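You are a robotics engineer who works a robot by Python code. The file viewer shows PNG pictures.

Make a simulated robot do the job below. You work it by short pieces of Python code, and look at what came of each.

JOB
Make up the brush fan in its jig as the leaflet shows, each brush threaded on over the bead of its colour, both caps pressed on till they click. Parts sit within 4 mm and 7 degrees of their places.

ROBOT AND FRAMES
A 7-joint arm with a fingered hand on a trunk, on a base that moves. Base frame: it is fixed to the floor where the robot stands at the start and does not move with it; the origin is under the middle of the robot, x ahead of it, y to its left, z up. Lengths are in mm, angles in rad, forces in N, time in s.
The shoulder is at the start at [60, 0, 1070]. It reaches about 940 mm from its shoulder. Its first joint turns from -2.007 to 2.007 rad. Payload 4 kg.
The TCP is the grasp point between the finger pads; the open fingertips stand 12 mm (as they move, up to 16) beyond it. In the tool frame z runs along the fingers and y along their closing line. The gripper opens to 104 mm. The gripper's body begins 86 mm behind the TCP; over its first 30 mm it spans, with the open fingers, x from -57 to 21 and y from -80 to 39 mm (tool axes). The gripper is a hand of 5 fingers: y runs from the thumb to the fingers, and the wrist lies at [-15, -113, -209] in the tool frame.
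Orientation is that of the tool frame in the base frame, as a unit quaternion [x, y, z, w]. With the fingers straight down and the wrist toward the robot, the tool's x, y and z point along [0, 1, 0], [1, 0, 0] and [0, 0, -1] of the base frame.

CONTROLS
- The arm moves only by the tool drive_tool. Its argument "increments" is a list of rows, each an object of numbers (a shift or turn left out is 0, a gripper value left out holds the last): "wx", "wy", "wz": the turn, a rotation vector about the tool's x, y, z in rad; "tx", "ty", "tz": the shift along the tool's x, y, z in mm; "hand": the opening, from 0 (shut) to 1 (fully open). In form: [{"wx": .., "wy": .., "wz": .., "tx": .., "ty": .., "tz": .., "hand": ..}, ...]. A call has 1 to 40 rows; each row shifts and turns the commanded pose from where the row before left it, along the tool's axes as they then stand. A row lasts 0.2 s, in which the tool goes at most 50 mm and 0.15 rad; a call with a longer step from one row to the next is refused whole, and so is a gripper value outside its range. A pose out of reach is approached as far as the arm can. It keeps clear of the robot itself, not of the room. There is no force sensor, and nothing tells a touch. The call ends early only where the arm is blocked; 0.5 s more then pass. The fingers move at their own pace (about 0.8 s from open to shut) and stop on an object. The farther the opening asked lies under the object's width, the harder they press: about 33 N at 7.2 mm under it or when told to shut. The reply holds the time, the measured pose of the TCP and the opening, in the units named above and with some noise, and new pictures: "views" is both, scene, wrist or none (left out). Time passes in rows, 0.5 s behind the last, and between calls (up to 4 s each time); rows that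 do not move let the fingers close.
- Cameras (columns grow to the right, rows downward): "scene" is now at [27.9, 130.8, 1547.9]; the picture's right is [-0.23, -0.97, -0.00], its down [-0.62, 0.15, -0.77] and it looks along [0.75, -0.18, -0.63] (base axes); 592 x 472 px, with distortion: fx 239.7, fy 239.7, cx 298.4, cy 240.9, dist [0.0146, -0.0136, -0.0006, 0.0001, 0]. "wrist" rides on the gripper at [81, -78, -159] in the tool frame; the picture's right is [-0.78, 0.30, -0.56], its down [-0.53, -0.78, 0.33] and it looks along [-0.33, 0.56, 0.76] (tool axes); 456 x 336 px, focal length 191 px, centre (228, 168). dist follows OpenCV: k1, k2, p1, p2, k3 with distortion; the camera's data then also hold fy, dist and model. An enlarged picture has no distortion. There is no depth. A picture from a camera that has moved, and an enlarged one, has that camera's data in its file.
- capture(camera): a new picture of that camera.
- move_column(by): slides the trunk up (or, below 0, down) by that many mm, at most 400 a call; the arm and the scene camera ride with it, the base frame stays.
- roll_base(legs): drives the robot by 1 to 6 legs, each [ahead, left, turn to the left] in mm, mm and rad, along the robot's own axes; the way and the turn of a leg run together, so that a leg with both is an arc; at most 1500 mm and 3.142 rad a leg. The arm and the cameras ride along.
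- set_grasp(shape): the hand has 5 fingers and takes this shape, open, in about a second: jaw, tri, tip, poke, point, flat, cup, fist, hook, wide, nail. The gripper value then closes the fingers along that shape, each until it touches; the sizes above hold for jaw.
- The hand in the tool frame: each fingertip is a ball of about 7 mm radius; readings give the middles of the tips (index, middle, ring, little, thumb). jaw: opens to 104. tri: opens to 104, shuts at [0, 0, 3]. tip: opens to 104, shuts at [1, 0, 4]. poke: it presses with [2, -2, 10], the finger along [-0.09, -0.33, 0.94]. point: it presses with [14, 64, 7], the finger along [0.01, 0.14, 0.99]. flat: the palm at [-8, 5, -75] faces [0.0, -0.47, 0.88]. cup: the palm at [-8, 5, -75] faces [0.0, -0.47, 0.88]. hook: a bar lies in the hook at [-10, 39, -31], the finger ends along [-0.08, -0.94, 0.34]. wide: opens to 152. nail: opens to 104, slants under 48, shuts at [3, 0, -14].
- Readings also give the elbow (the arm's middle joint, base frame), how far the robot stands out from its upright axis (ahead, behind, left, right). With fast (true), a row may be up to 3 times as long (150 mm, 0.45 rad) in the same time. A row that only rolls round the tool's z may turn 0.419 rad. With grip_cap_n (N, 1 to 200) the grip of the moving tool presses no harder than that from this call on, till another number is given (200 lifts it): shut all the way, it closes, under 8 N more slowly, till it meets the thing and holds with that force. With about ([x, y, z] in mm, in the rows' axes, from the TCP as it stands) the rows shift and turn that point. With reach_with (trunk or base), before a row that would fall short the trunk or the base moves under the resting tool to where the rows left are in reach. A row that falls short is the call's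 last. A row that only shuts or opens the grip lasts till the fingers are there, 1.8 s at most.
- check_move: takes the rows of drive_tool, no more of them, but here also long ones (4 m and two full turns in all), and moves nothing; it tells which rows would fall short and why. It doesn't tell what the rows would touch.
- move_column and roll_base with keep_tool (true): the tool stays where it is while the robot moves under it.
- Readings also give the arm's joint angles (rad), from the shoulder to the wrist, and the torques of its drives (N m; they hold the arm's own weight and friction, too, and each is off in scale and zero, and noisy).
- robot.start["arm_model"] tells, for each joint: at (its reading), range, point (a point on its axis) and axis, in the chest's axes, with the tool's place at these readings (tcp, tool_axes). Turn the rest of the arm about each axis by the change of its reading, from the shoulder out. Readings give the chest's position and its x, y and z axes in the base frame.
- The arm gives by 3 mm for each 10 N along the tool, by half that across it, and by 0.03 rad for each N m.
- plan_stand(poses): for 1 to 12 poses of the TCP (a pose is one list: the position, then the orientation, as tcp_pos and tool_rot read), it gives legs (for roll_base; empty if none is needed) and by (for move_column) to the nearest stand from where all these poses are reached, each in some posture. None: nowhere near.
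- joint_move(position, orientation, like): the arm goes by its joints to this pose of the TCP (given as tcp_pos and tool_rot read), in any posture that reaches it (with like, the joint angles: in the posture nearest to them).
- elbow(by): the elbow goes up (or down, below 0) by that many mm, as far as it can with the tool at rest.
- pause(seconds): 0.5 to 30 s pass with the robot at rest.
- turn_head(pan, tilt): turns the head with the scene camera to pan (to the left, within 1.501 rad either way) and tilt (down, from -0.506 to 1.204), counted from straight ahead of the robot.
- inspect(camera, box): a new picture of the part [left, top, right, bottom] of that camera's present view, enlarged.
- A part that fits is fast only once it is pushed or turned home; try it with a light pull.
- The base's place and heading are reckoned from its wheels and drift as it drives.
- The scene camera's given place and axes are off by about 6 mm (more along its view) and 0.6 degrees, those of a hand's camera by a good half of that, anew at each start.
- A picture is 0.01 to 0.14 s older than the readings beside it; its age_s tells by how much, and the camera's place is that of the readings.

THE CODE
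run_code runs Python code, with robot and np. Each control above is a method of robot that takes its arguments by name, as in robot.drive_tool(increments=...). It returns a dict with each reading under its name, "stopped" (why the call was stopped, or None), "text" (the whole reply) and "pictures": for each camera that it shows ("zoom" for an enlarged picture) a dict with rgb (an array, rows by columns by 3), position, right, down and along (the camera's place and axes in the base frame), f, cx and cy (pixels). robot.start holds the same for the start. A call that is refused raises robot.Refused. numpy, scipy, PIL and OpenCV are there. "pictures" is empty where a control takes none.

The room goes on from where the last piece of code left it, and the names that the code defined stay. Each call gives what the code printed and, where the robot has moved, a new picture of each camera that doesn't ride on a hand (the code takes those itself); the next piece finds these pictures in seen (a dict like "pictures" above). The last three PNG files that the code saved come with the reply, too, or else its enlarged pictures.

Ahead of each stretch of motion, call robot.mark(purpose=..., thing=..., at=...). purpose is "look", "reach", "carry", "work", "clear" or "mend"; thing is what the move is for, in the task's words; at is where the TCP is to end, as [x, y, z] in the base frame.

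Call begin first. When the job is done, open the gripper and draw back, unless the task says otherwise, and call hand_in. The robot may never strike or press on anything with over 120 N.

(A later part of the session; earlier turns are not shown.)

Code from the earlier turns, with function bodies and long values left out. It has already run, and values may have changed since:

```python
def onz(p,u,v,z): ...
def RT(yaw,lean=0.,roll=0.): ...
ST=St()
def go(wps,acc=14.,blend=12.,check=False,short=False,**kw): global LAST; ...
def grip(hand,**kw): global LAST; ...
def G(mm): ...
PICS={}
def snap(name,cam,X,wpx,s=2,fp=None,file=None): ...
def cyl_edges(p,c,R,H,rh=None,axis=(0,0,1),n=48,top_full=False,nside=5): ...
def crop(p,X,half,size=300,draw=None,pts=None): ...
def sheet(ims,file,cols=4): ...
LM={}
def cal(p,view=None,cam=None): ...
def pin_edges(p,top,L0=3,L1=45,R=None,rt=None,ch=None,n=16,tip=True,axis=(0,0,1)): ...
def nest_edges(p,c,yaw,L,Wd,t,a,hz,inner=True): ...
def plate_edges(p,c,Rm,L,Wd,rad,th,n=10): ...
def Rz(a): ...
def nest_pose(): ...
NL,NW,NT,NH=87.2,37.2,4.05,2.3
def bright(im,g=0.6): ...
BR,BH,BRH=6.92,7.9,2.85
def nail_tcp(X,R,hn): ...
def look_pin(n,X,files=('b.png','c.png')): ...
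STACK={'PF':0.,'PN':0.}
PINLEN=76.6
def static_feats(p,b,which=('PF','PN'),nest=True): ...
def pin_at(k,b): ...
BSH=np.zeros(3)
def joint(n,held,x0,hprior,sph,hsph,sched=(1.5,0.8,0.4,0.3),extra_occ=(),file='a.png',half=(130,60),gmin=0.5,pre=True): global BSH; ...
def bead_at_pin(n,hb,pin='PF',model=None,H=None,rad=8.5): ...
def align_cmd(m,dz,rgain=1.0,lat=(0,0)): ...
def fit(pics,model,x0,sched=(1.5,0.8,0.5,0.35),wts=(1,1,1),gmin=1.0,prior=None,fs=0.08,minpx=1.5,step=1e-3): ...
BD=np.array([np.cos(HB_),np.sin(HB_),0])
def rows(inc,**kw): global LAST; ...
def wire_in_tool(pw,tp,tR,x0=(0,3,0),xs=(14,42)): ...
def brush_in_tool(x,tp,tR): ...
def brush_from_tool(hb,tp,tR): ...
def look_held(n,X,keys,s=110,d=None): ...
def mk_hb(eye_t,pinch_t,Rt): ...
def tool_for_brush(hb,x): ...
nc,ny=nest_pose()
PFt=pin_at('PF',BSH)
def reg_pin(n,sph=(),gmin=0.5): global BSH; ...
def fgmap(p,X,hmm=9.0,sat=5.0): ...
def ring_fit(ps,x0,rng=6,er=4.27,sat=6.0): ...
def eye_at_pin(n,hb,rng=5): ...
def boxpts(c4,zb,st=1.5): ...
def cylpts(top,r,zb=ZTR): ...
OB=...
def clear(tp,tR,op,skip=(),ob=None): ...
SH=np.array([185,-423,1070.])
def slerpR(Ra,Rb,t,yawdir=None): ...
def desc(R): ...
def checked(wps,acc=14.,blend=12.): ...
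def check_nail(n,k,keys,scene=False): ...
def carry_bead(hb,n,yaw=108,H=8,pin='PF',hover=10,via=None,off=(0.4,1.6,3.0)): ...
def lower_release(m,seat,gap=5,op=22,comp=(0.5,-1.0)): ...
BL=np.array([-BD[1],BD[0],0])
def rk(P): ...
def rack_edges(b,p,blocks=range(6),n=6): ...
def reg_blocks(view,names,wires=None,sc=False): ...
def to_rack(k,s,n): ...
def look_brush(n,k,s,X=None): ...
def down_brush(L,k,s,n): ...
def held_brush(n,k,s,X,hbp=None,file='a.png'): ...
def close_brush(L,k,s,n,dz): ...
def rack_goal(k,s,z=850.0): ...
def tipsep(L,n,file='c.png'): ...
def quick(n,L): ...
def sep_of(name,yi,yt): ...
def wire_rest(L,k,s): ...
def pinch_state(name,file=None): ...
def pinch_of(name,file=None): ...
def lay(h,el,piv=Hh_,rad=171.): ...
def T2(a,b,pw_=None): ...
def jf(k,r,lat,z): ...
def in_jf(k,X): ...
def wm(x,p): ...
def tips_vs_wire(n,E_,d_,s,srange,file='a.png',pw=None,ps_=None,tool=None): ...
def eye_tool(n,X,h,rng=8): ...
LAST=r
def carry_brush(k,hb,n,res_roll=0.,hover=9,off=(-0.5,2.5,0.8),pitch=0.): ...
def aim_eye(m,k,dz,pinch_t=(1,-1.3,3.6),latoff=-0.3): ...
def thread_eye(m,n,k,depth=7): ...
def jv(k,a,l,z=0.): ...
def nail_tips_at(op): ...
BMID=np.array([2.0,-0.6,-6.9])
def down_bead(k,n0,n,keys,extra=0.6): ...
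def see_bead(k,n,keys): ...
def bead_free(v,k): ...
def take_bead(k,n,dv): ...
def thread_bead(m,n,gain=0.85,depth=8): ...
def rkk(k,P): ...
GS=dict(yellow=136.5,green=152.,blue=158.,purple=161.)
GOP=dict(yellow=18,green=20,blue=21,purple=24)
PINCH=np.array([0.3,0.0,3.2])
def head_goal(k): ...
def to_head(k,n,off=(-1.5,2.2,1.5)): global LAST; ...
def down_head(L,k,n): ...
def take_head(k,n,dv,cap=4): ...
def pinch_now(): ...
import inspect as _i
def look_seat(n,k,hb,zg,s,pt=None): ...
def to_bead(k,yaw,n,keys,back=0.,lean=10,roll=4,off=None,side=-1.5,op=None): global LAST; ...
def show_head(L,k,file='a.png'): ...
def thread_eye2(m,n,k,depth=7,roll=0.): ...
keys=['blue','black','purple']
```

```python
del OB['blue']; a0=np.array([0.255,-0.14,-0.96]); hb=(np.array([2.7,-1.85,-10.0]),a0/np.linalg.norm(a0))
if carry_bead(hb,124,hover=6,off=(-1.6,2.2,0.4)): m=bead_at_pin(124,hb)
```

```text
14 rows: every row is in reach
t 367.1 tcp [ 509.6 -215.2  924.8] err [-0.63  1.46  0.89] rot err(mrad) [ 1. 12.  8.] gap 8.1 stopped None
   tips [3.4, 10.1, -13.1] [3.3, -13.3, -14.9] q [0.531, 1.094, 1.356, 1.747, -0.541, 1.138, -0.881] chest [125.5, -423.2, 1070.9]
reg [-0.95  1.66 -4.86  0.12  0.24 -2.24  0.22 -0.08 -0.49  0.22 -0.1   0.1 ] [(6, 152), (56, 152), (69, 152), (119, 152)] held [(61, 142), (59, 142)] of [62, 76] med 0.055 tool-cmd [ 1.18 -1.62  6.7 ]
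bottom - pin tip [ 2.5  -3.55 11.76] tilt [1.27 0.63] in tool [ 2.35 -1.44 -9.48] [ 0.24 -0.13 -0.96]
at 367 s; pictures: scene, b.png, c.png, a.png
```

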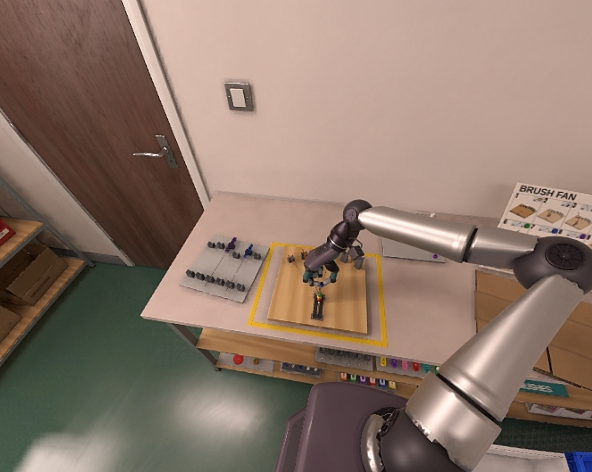

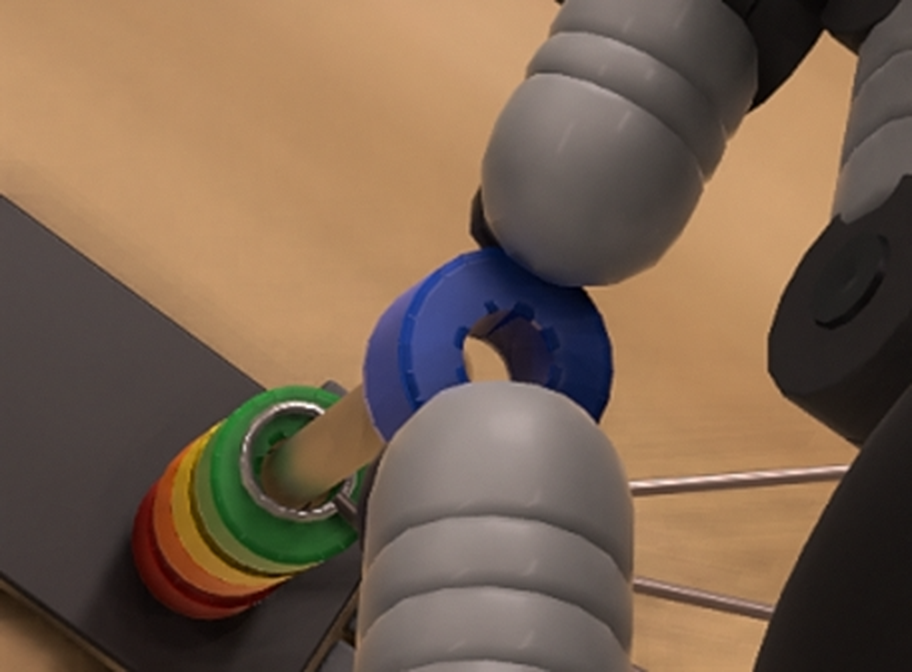

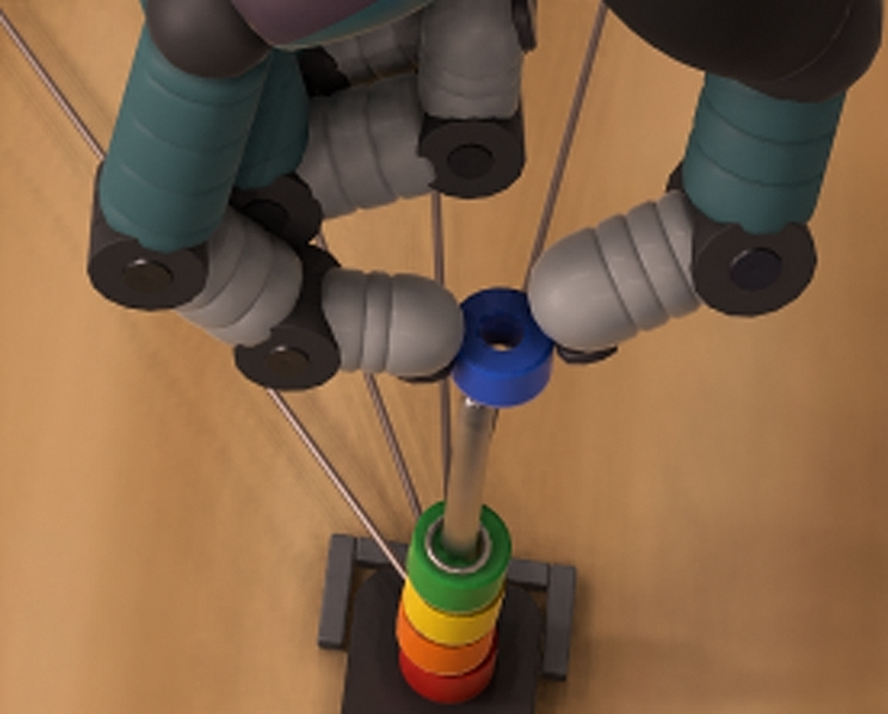

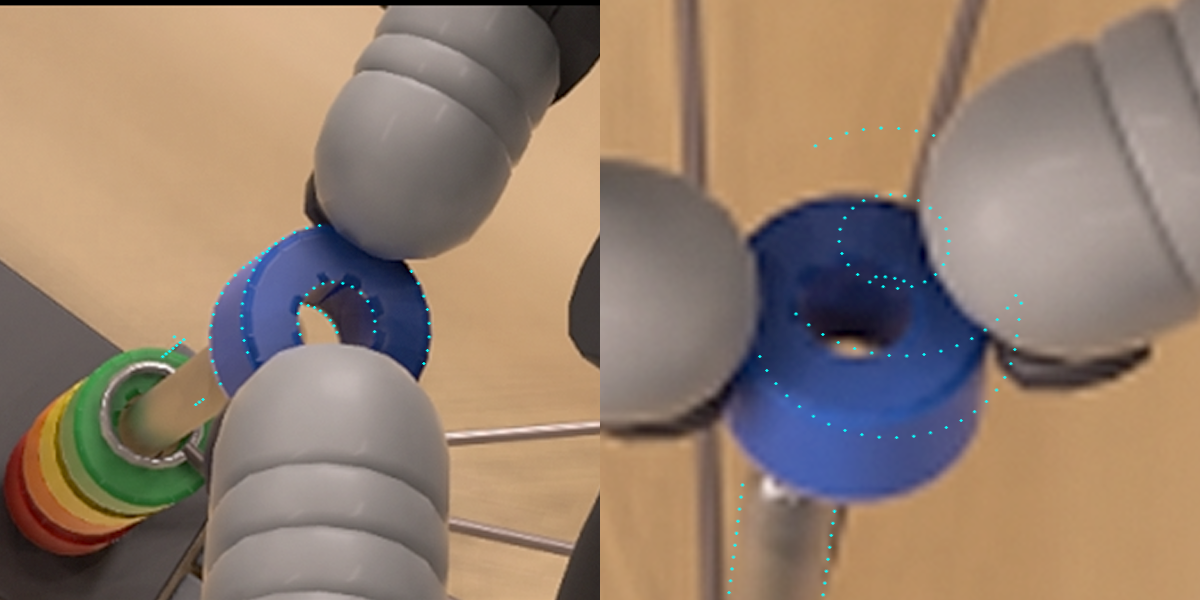

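```python
print(BSH)
ims=[]
for nm,v in (('w124_n','w124'),('s124_n','s124')):
    q=cal(PICS[nm],v); X,T=static_feats(q,BSH); ims.append(bright(crop(q,nc+[0,0,20],230,700,draw=X),0.8))
sheet(ims,'a.png',2)
```

```text
[ 0.22 -0.1   0.1 ]
at 367 s; pictures: a.png
```

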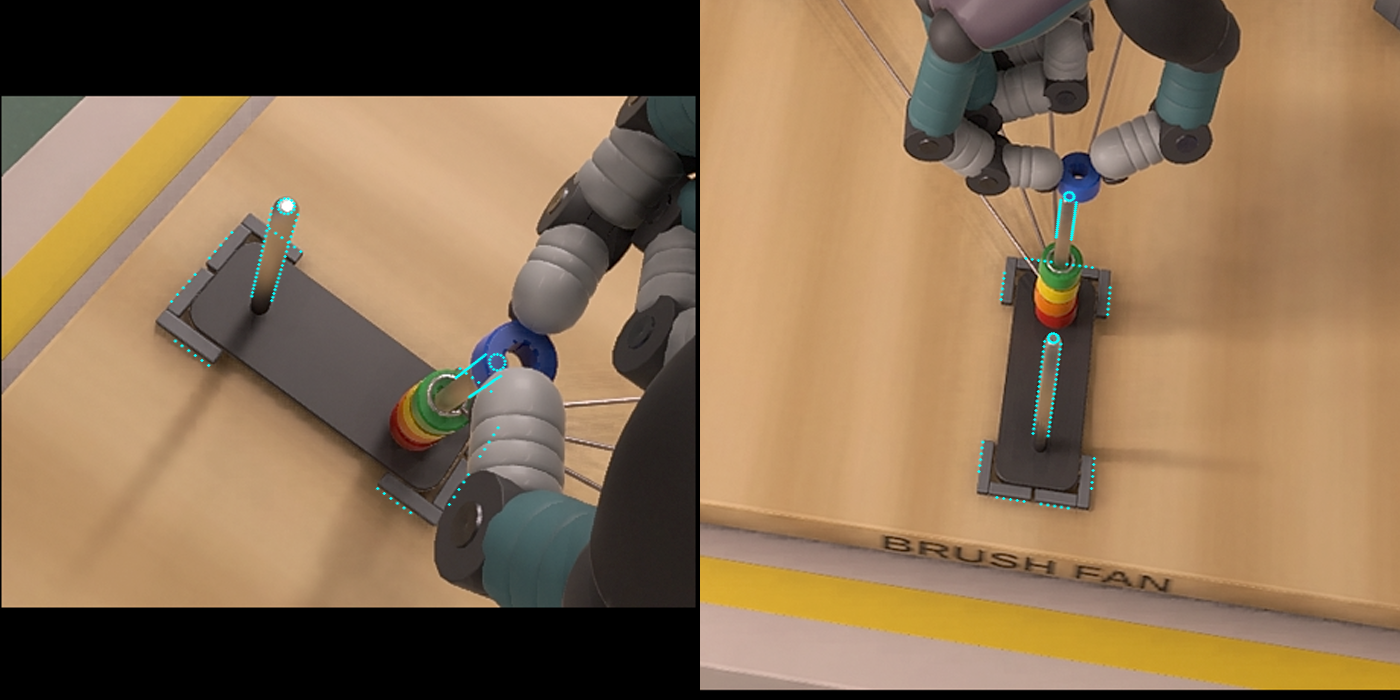

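```python
print(NL,NW,NT,NH,PINLEN,[ (n_,globals()[n_]) for n_ in ('BL_','BW','BLEN','BWID','PL','PW','BASE_L','BASE_W') if n_ in globals()])
BSH=np.array([-0.02,-0.22,0.08])
nc,ny=nest_pose()
def base_frame(b):
    f,n_=pin_at('PF',b),pin_at('PN',b); c=(f+n_)/2; d=f-n_; return np.array([c[0],c[1],844.2]),Rz(np.arctan2(d[1],d[0]))
PP=[]
for n in (117,118,119,120):
    ps,tp,tR,fix=reg_pin(n); PP+= [ps[2],ps[3]]
def bm(x,p):
    c,Rm=base_frame(BSH); X,T=plate_edges(p,c+Rm@[x[0],x[1],0],Rm,x[2],x[3],5.,x[4],n=10); return X,T
x,inf=fit(PP,bm,[0,0,78,27,4.],sched=(2,1,0.5,0.3),prior=lambda x:np.r_[(x[4]-4)*0.3,(x[2]-78)*0.1,x[0]*0.2]); print(x,inf['per'])
sheet([bright(crop(p,nc+[0,0,10],200,700,draw=bm(x,p)[0]),0.8) for p in PP[:2]],'a.png',2)
```

```text
87.2 37.2 4.05 2.3 76.6 [('BW', 28.0)]
reg [-0.74  1.43  0.12  1.19  3.47  3.59  0.2  -0.04 -0.48  0.16 -0.24  0.06] [(50, 152), (67, 152), (107, 152), (129, 152)] tool-cmd [152.84  -2.06   8.97]
reg [-1.    1.28 -0.79 -0.01  5.98  5.05  0.2  -0.16 -0.64 -0.06 -0.24  0.08] [(42, 152), (78, 152), (93, 152), (127, 152)] tool-cmd [151.03  -3.67  -6.81]
reg [-0.21  2.02 -1.42  0.49  3.82  3.4   0.23 -0.17 -0.67 -0.03 -0.26  0.08] [(37, 152), (94, 152), (84, 152), (129, 152)] tool-cmd [151.13  -4.03 -30.09]
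reg [-1.03  0.86 -2.44  0.19  1.8   1.15  0.29 -0.12 -0.72 -0.08 -0.17  0.19] [(23, 152), (105, 152), (80, 152), (126, 152)] tool-cmd [150.65  -5.21 -38.92]
[-0.3  -0.13 78.61 27.66  0.48] [(34, 60), (53, 60), (34, 60), (51, 60), (40, 60), (51, 60), (44, 60), (47, 60)]
at 367 s; pictures: a.png
```

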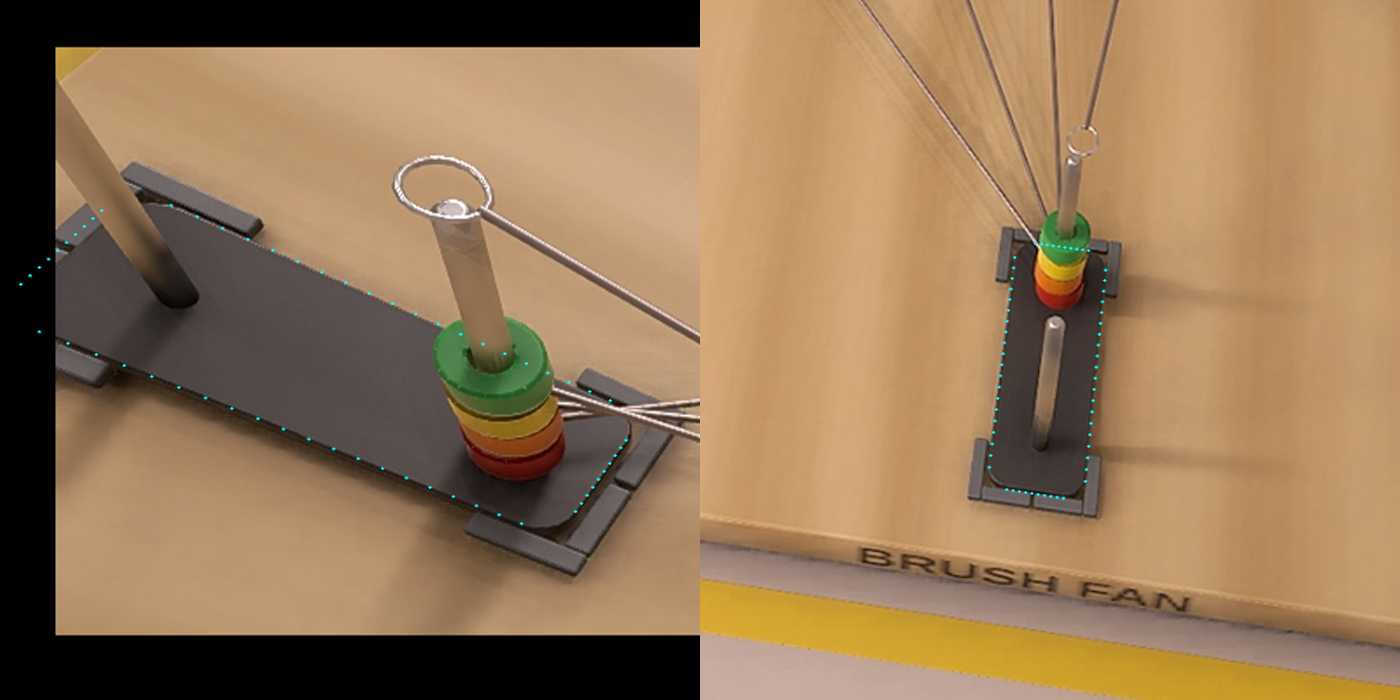

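```python
XB=x.copy()
STK=[np.r_[pin_at('PF',BSH)[:2],844.2+8+9.4*j] for j in range(4)]
def stack_edges(p,S,top=True):
    Xs=[];Ts=[]
    for j,c in enumerate(S):
        X,T,L=cyl_edges(p,np.array(c),BR,BH,None,n=32,nside=4,top_full=True); k=(L==2)|((L==0)&(j==len(S)-1)&top)
        Xs.append(X[k]);Ts.append(T[k])
    return np.vstack(Xs),np.vstack(Ts)
def fit_stack(PP,S):
    S0=np.array(S)
    x,inf=fit(PP,lambda x,p:stack_edges(p,x.reshape(-1,3)),S0.ravel(),sched=(1.2,0.6,0.35),prior=lambda x:((x.reshape(-1,3)-S0)*[0.1,0.1,0.3]).ravel())
    print(x.reshape(-1,3)-np.r_[pin_at('PF',BSH)[:2],0],inf['per']); return list(x.reshape(-1,3))
STK=fit_stack(PP[:6],STK)
def static_feats(p,b,which=('PF','PN'),nest=True):
    nc,ny=nest_pose(); Xs=[];Ts=[]
    if nest:
        X,T=nest_edges(p,nc,ny,NL,NW,NT,18,NH,inner=False); Xs.append(X);Ts.append(T)
        c,Rm=base_frame(b); X,T=plate_edges(p,c+Rm@[XB[0],XB[1],0],Rm,XB[2],XB[3],5.,XB[4],n=10); Xs.append(X[20:]);Ts.append(T[20:])
        X,T=stack_edges(p,STK); Xs.append(X);Ts.append(T)
    for k in which:
        top=pin_at(k,b); L1=PINLEN-STACK[k]-(12 if STACK[k]>0 else 8)
        if L1>5:
            X,T=pin_edges(p,top,L0=3,L1=L1,n=20 if L1>25 else 8); Xs.append(X);Ts.append(T)
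    return np.vstack(Xs),np.vstack(Ts)
src=_i.getsource(joint).replace("sched=(3.0,1.5,0.7),prior=pri","sched=(2.0,1.2,0.7),prior=pri").replace("d[:3]/1.0*0.08","d[:3]/0.7*0.08")
exec(src); JOINT_SRC=src
BSH=np.array([-0.02,-0.22,0.08])
m=bead_at_pin(124,hb)
```

```text
[[  0.09  -0.06 852.2 ]
 [ -0.06  -0.01 861.6 ]
 [ -0.15  -0.37 871.  ]
 [  0.29  -0.59 879.68]] [(40, 48), (40, 48), (40, 48), (40, 48), (40, 48), (38, 48)]
reg [ 0.34 -0.09  1.31  2.18  1.28  1.19  0.1   0.05 -0.3   0.15 -0.26  0.11] [(55, 240), (104, 240), (142, 240), (186, 240)] held [(58, 142), (72, 142)] of [61, 73] med 0.051 tool-cmd [-0.12  0.14  0.53]
bottom - pin tip [ 1.19 -2.17  6.87] tilt [0.91 0.26] in tool [  2.95  -2.14 -10.56] [ 0.25 -0.13 -0.96]
at 367 s; pictures: a.png
```

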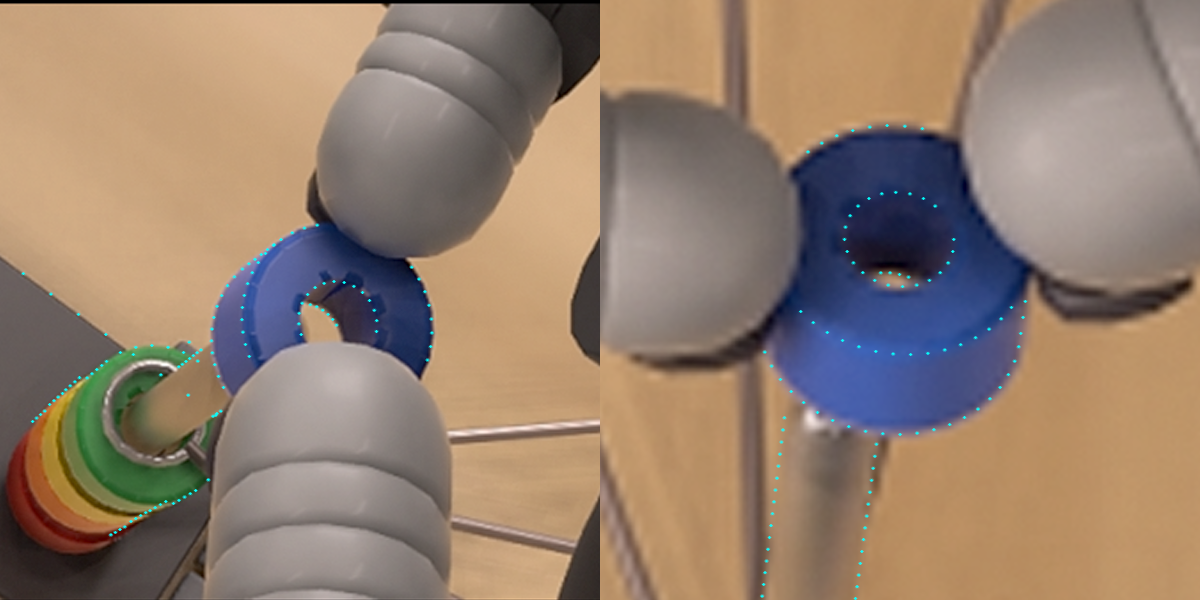

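```python
pc,Rc=align_cmd(m,2.8,rgain=0.5); go(dict(p=pc,R=Rc,v=10.)); look_pin(125,m['pin']+[0,0,5]); m=bead_at_pin(125,m['hb'])
```

```text
t 367.6 tcp [ 509.1 -212.   921.7] err [0.03 2.48 1.85] rot err(mrad) [ 3. 14.  7.] gap 8.1 stopped None
   tips [3.0, 10.4, -13.4] [3.3, -13.3, -14.9] q [0.524, 1.094, 1.351, 1.758, -0.548, 1.121, -0.878] chest [125.5, -423.2, 1070.9]
reg [-0.23  0.11  0.26  3.62 -0.47  1.32  0.14  0.1  -0.34  0.15 -0.25  0.13] [(51, 240), (98, 240), (140, 240), (184, 240)] held [(58, 142), (73, 142)] of [61, 75] med 0.056 tool-cmd [-0.56  1.23  1.07]
bottom - pin tip [-0.46  0.97  3.52] tilt [0.71 0.28] in tool [  3.02  -2.23 -10.71] [ 0.24 -0.13 -0.96]
at 368 s; pictures: scene, b.png, c.png, a.png
```

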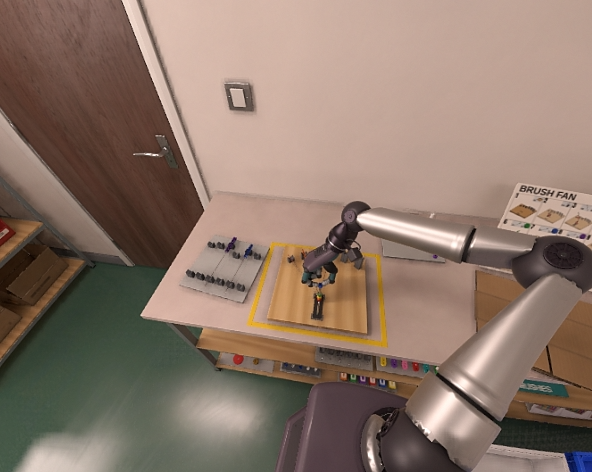

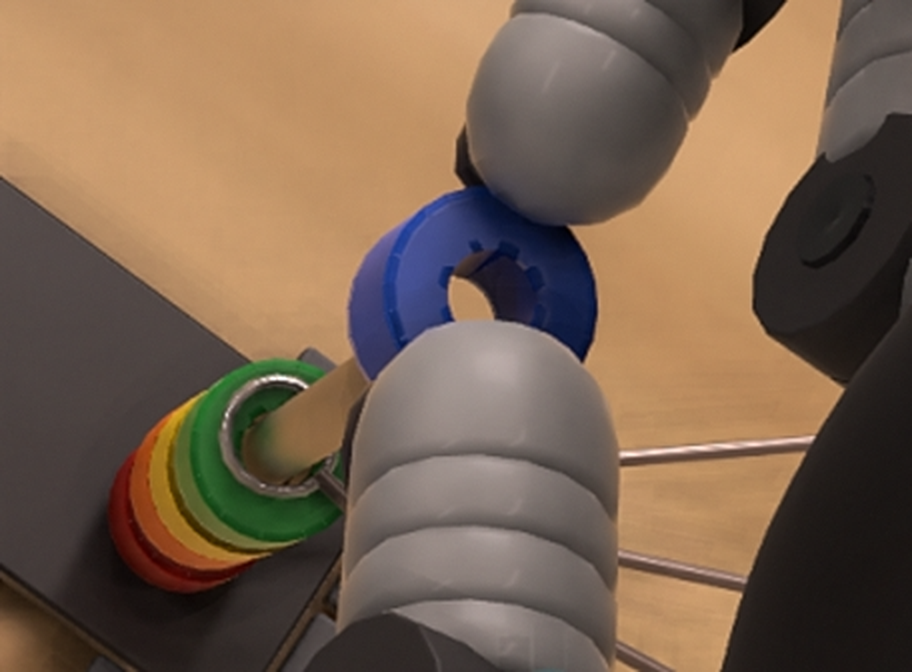

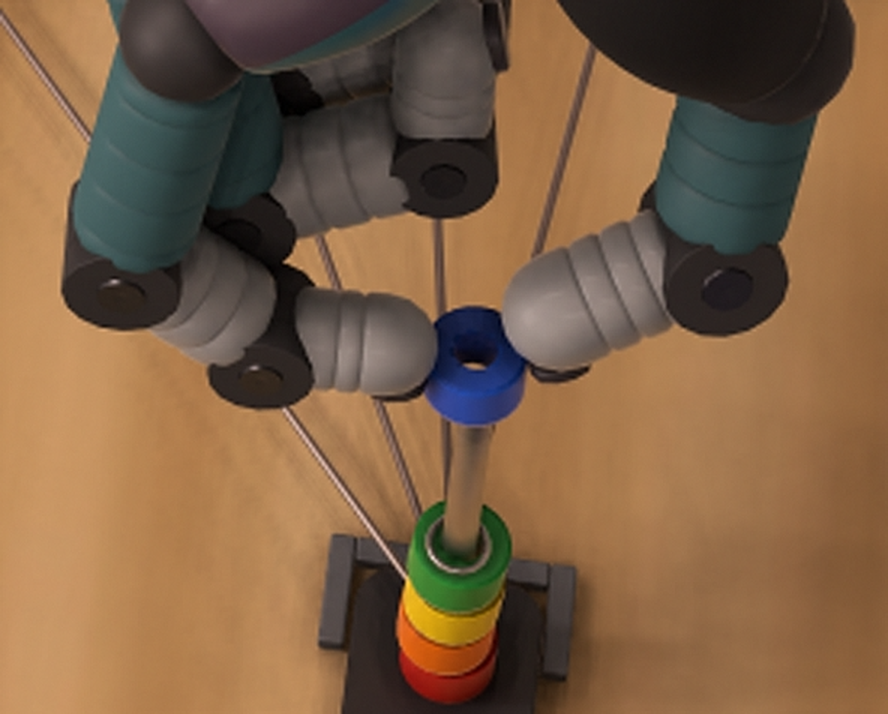

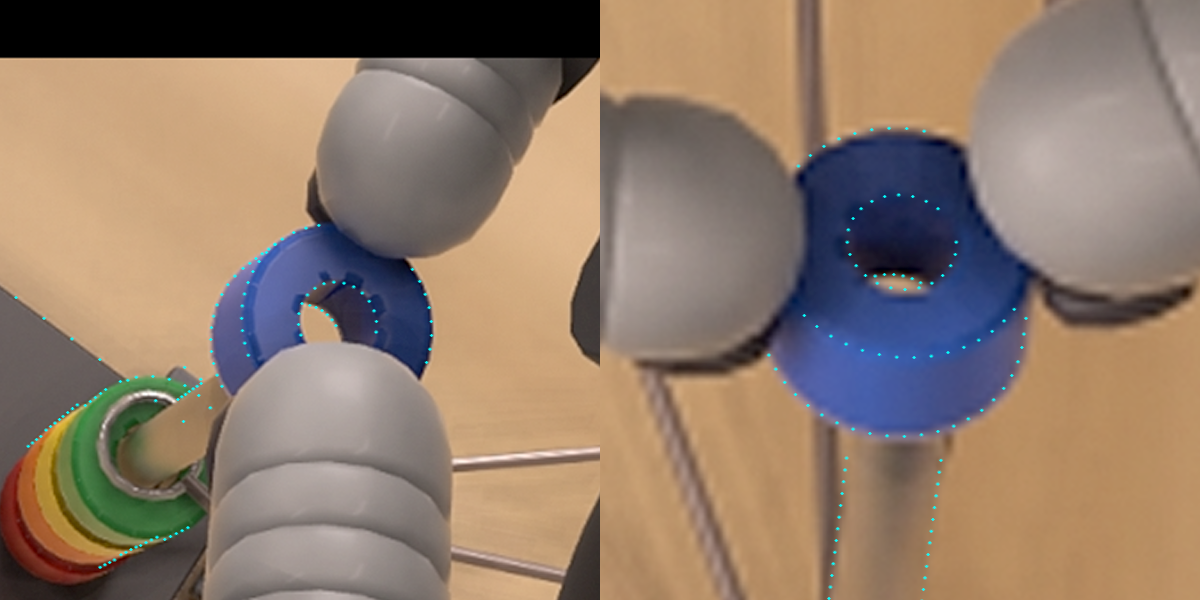

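```python
m=thread_bead(m,126)
```

```text
t 368.8 tcp [ 508.7 -212.5  910.1] err [-0.76  2.8   1.77] rot err(mrad) [ 4. 12.  8.] gap 8.1 stopped None
   tips [3.0, 10.4, -13.4] [3.3, -13.3, -14.9] q [0.518, 1.108, 1.33, 1.765, -0.562, 1.098, -0.883] chest [125.5, -423.3, 1070.9]
reg [-1.31  0.42 -0.42  2.49  2.01 -0.45  0.05  0.01 -0.09  0.01 -0.2   0.13] [(32, 240), (80, 240), (115, 240), (158, 240)] held [(49, 142), (72, 142)] of [62, 79] med 0.066 tool-cmd [-1.    1.23  1.2 ]
bottom - pin tip [-0.18  0.14 -8.98] tilt [-0.49  2.87] in tool [ 2.58 -1.7  -9.73] [ 0.25 -0.08 -0.97]
at 369 s; pictures: scene, b.png, c.png, a.png
```

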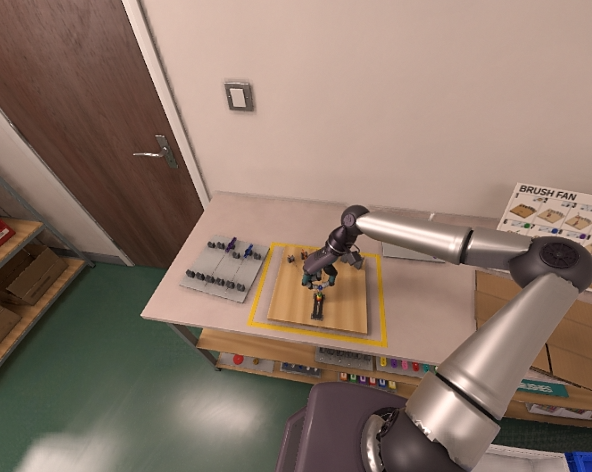

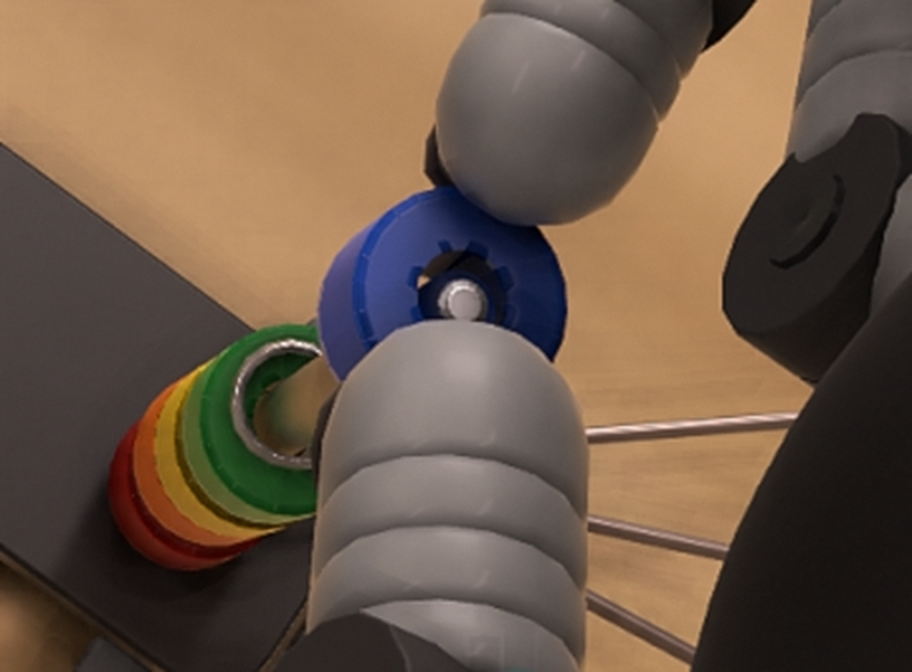

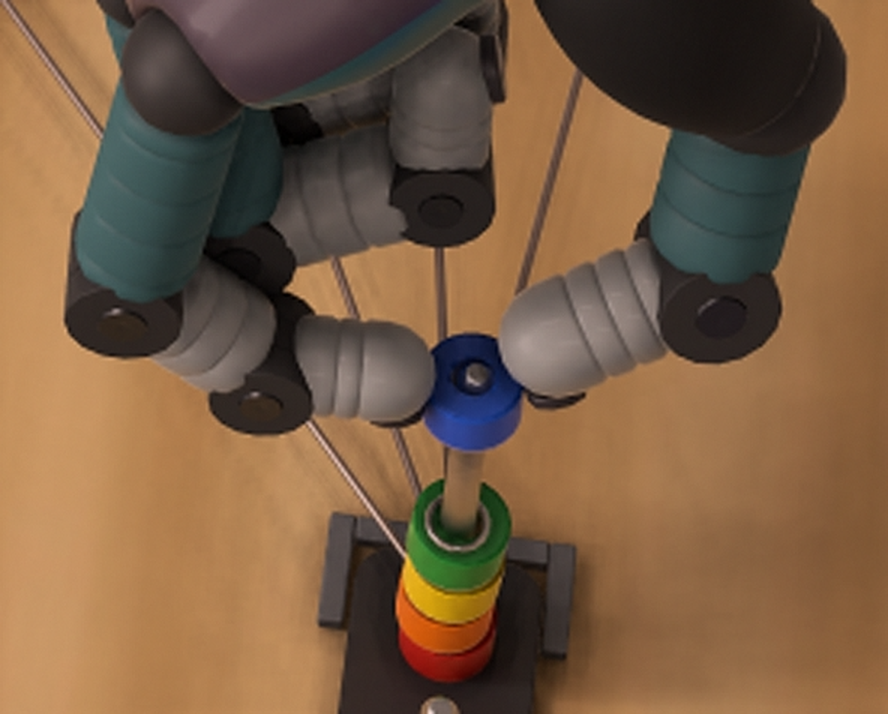

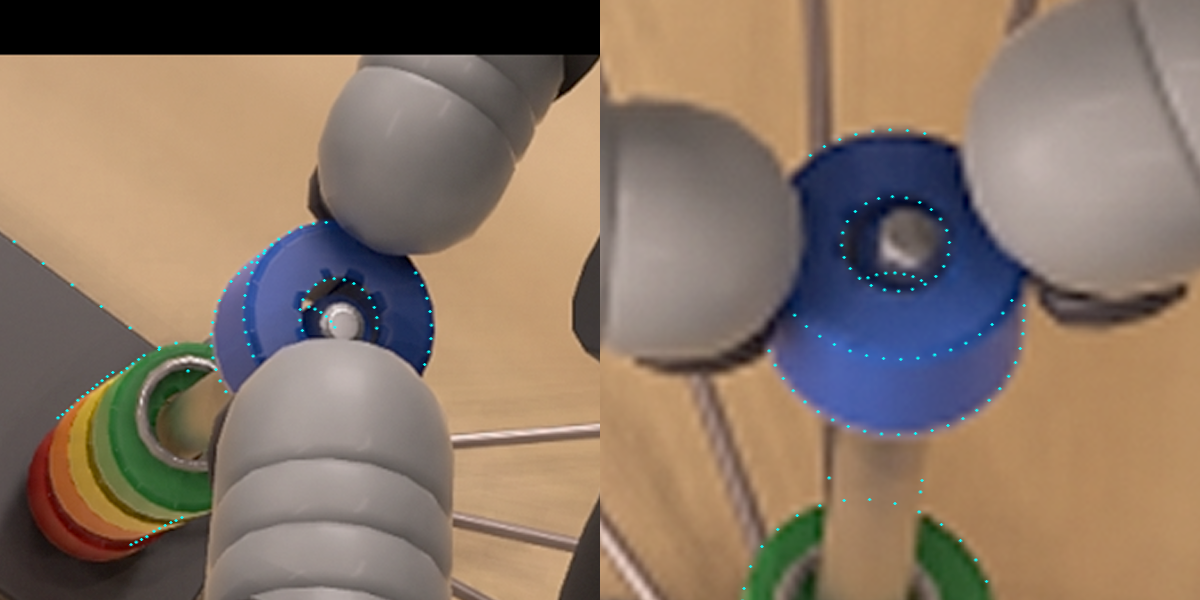

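```python
STACK['PF']=879.7+1.2-844.2
lower_release(m,844.2+STACK['PF'],gap=4.5,comp=(0.7,-1.6))
robot.mark(purpose='clear',thing='blue bead',at=[round(float(v),1) for v in ST.p]); grip(G(22)); STACK['PF']+=8
look_pin(127,np.r_[PFt[:2],888])
```

```text
t 370.1 tcp [ 506.9 -214.9  884.5] err [-2.9   1.17  2.62] rot err(mrad) [ 4. 12.  9.] gap 8.1 stopped None
   tips [3.0, 10.4, -13.4] [3.3, -13.3, -14.9] q [0.504, 1.143, 1.281, 1.775, -0.593, 1.052, -0.899] chest [125.6, -423.2, 1070.9]
t 371.6 tcp [ 506.9 -214.9  884.4] err [-2.9   1.17  2.52] rot err(mrad) [ 4. 12.  8.] gap 22.6 stopped None
   tips [2.4, 18.5, -12.7] [2.8, -18.3, -14.9] q [0.506, 1.145, 1.281, 1.775, -0.593, 1.051, -0.899] chest [125.5, -423.3, 1070.9]
at 372 s; pictures: scene, b.png, c.png
```

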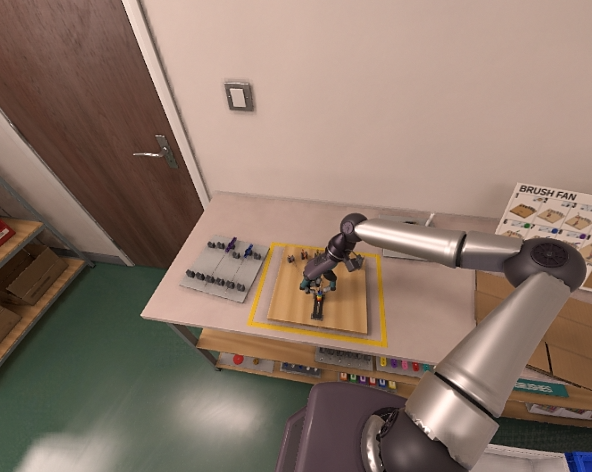

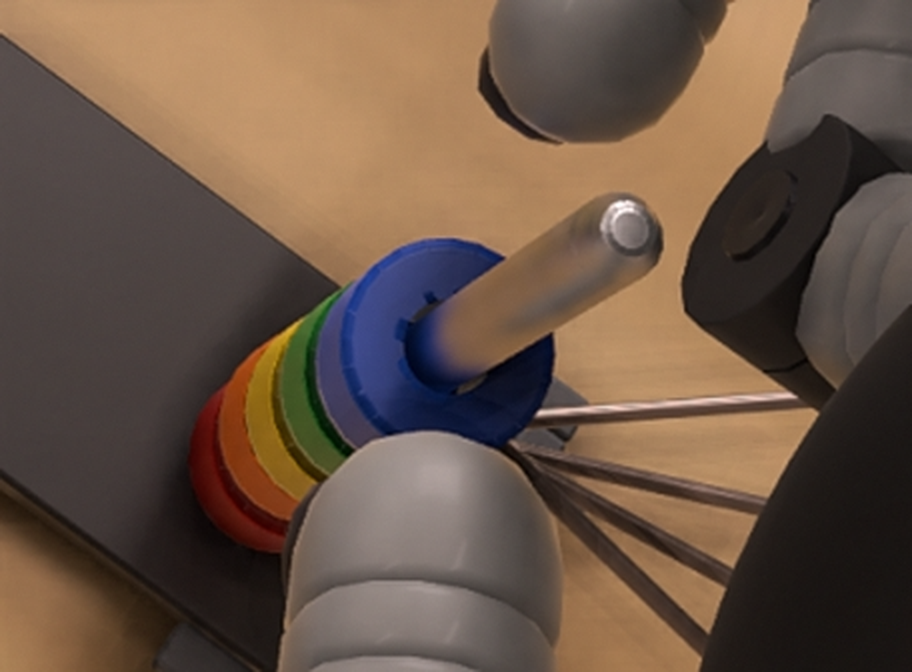

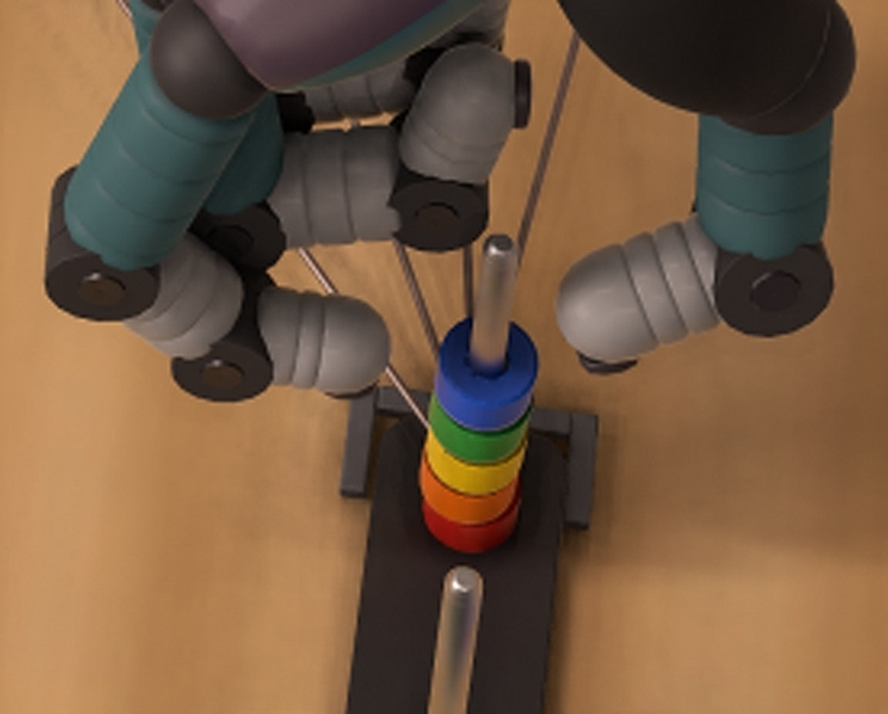

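```python
STK.append(np.r_[pin_at('PF',BSH)[:2],888.9])
k='blue'; L=to_head(k,128,off=(-3,1.8,1.5)); show_head(L,k)
```

```text
14 rows: every row is in reach
t 374.7 tcp [608.2  79.7 892.2] err [-3.38  2.6  -0.05] rot err(mrad) [ 0. 14.  6.] gap 22.6 stopped None
   tips [2.4, 18.5, -12.7] [2.8, -18.3, -14.9] q [-0.209, 1.204, 1.084, 1.161, -0.705, 0.719, -0.51] chest [125.0, -421.7, 1067.7]
reg [-0.07  0.01  1.43 -2.43  0.64  2.34] [(215, 324)] tool [607.65  78.84 892.12]
tool-cmd [-3.92  1.74 -0.12] rot [0.29 0.37 0.32]
at 376 s; pictures: scene, b.png, c.png, a.png
```

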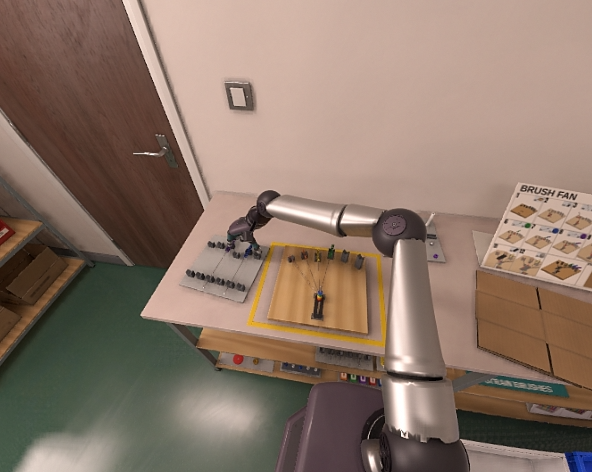

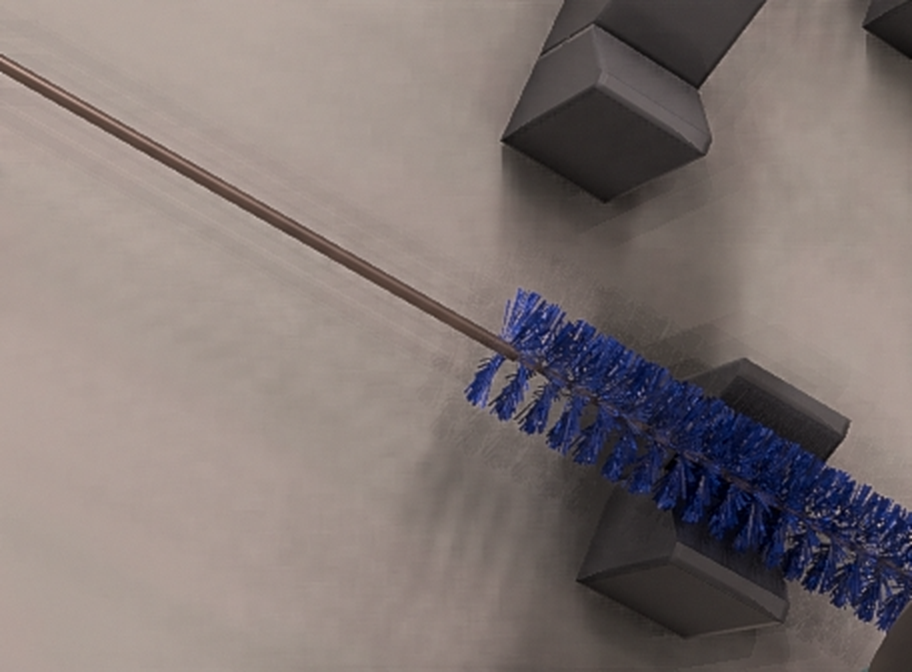

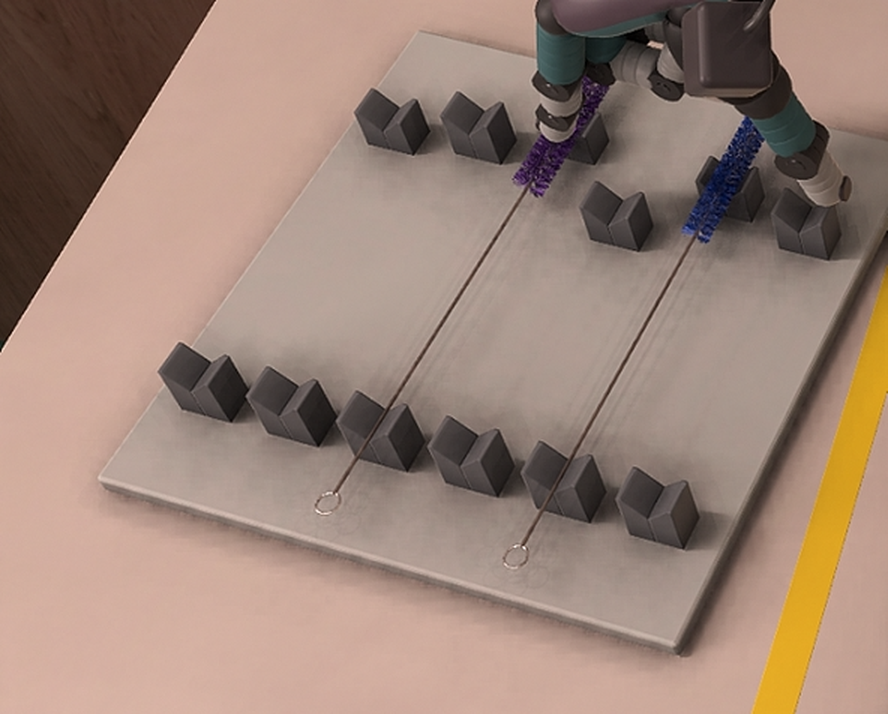

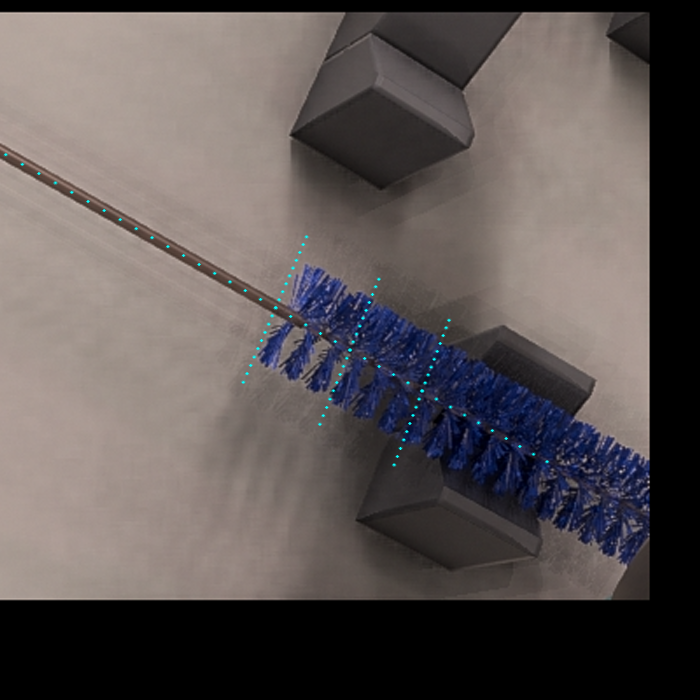

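```python
q=L['fix'](cal(PICS['w128_g'],'w128')); E=LM['eye_blue']
for nm,(u,v,z) in dict(base_near=(501,140,829.3),base_far=(605,201,829.3)).items(): X=onz(q,u/2,v/2,z); print(nm,(X-E)@BD,(X-E)@BL)
for z in (846,848,850,852,854): 
    X=onz(q,598/2,85/2,z); X2=onz(q,708/2,152/2,z); print(z,(X-E)@BD,(X-E)@BL,(X2-E)@BD,(X2-E)@BL)
print(E)
```

```text
base_near 146.74121188300597 26.981603037749192
base_far 160.5409995087406 27.154087456963335
846 148.6751687643771 29.966121910308892 162.93182381472008 30.113248603763978
848 147.98715127395653 28.894909421394328 162.10331108935927 29.04058622360284
850 147.29913378353584 27.82369693247974 161.27479836399834 27.96792384344168
852 146.61111629311526 26.752484443565177 160.4462856386375 26.895261463280526
854 145.9230988026947 25.68127195465061 159.61777291327667 25.822599083119385
[450.34  83.48 846.55]
at 376 s; pictures: none, as the robot has not moved
```

```python
fx=reg_blocks('s128',['s128_r'],sc=True); qs=fx(cal(PICS['s128_r'],'s128'))
def box_pts(E,s0,s1,l0,l1,z0=829.3,z1=851.5):
    P=[]
    for s in (s0,s1):
        for l in (l0,l1): P+= [np.r_[(E+BD*s+BL*l)[:2],z] for z in np.linspace(z0,z1,8)]
        P+=[np.r_[(E+BD*s+BL*l)[:2],z0] for l in np.linspace(l0,l1,8)]
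    return np.array(P)
for nm,(u,v) in dict(l=(777,250),r=(833,260),l4=(586,244),r4=(643,252)).items(): X=onz(qs,u/1.5,v/1.5,829.3); print(nm,(X-E)@BD,(X-E)@BL)
z=snap('s128_z','scene',E+BD*160,45); qz=fx(cal(z,'s128'))
sheet([crop(qz,E+BD*160,280,1000,draw=np.vstack([box_pts(E,146.7,160.5,27,49),box_pts(E,169,183,-49,-27)]))],'a.png',1)
```

```text
scene reg [ 0.22  0.06 -0.59 -0.82 -0.14  0.84] [(317, 324)]
l 163.35309182238421 -27.058853128185845
r 165.20716488710482 -50.94616160854097
l4 143.78250355442148 49.14980914055561
r4 146.756971124754 24.966681183123065
at 376 s; pictures: a.png
```

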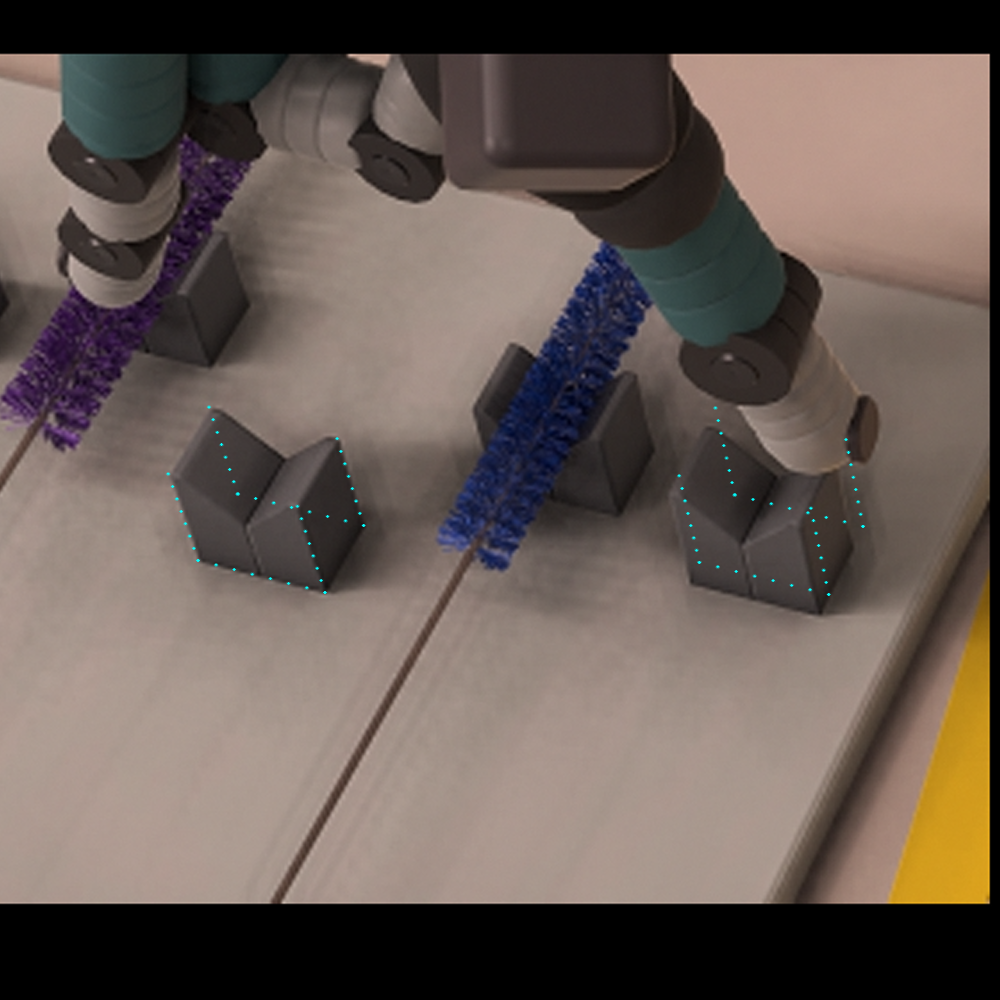

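```python
def down_head(L,k,n,comp=(0.7,-0.6,0.8)):
    g=head_goal(k); pc=ST.p+g-L['tp']+comp
    go([dict(p=pc+[0,0,27],hand=G(GOP[k]+2),v=8.),dict(p=pc+[0,0,10],hand=G(GOP[k]),v=9.),dict(p=pc,v=5.)],blend=2)
    L=look_brush(n,k,GS[k]); dv=L['tR'].T@(LM['eye_'+k]+BD*GS[k]-L['tp'])-PINCH; print('to go (tool)',dv,LAST['fingertips'][0],LAST['fingertips'][4]); return L,dv
GOP['blue']=18
L,dv=down_head(L,k,129)
```

```text
t 378.0 tcp [608.3  78.7 851.5] err [-4.9   2.14  0.83] rot err(mrad) [ 0. 12.  6.] gap 18.8 stopped None
   tips [0.1, 14.9, 4.2] [0.5, -15.6, 2.4] q [-0.218, 1.264, 1.045, 1.164, -0.721, 0.654, -0.529] chest [125.0, -421.8, 1067.7]
reg [ 0.26 -1.41 -0.03 -2.91 -1.71 -1.66] [(195, 324)] tool [609.25  78.3  850.84]
tool-cmd [-3.95  1.75  0.17] rot [0.23 0.51 0.41]
to go (tool) [0.65 0.57 1.1 ] [0.1, 14.9, 4.2] [0.5, -15.6, 2.4]
at 378 s; pictures: scene, a.png, b.png, c.png
```

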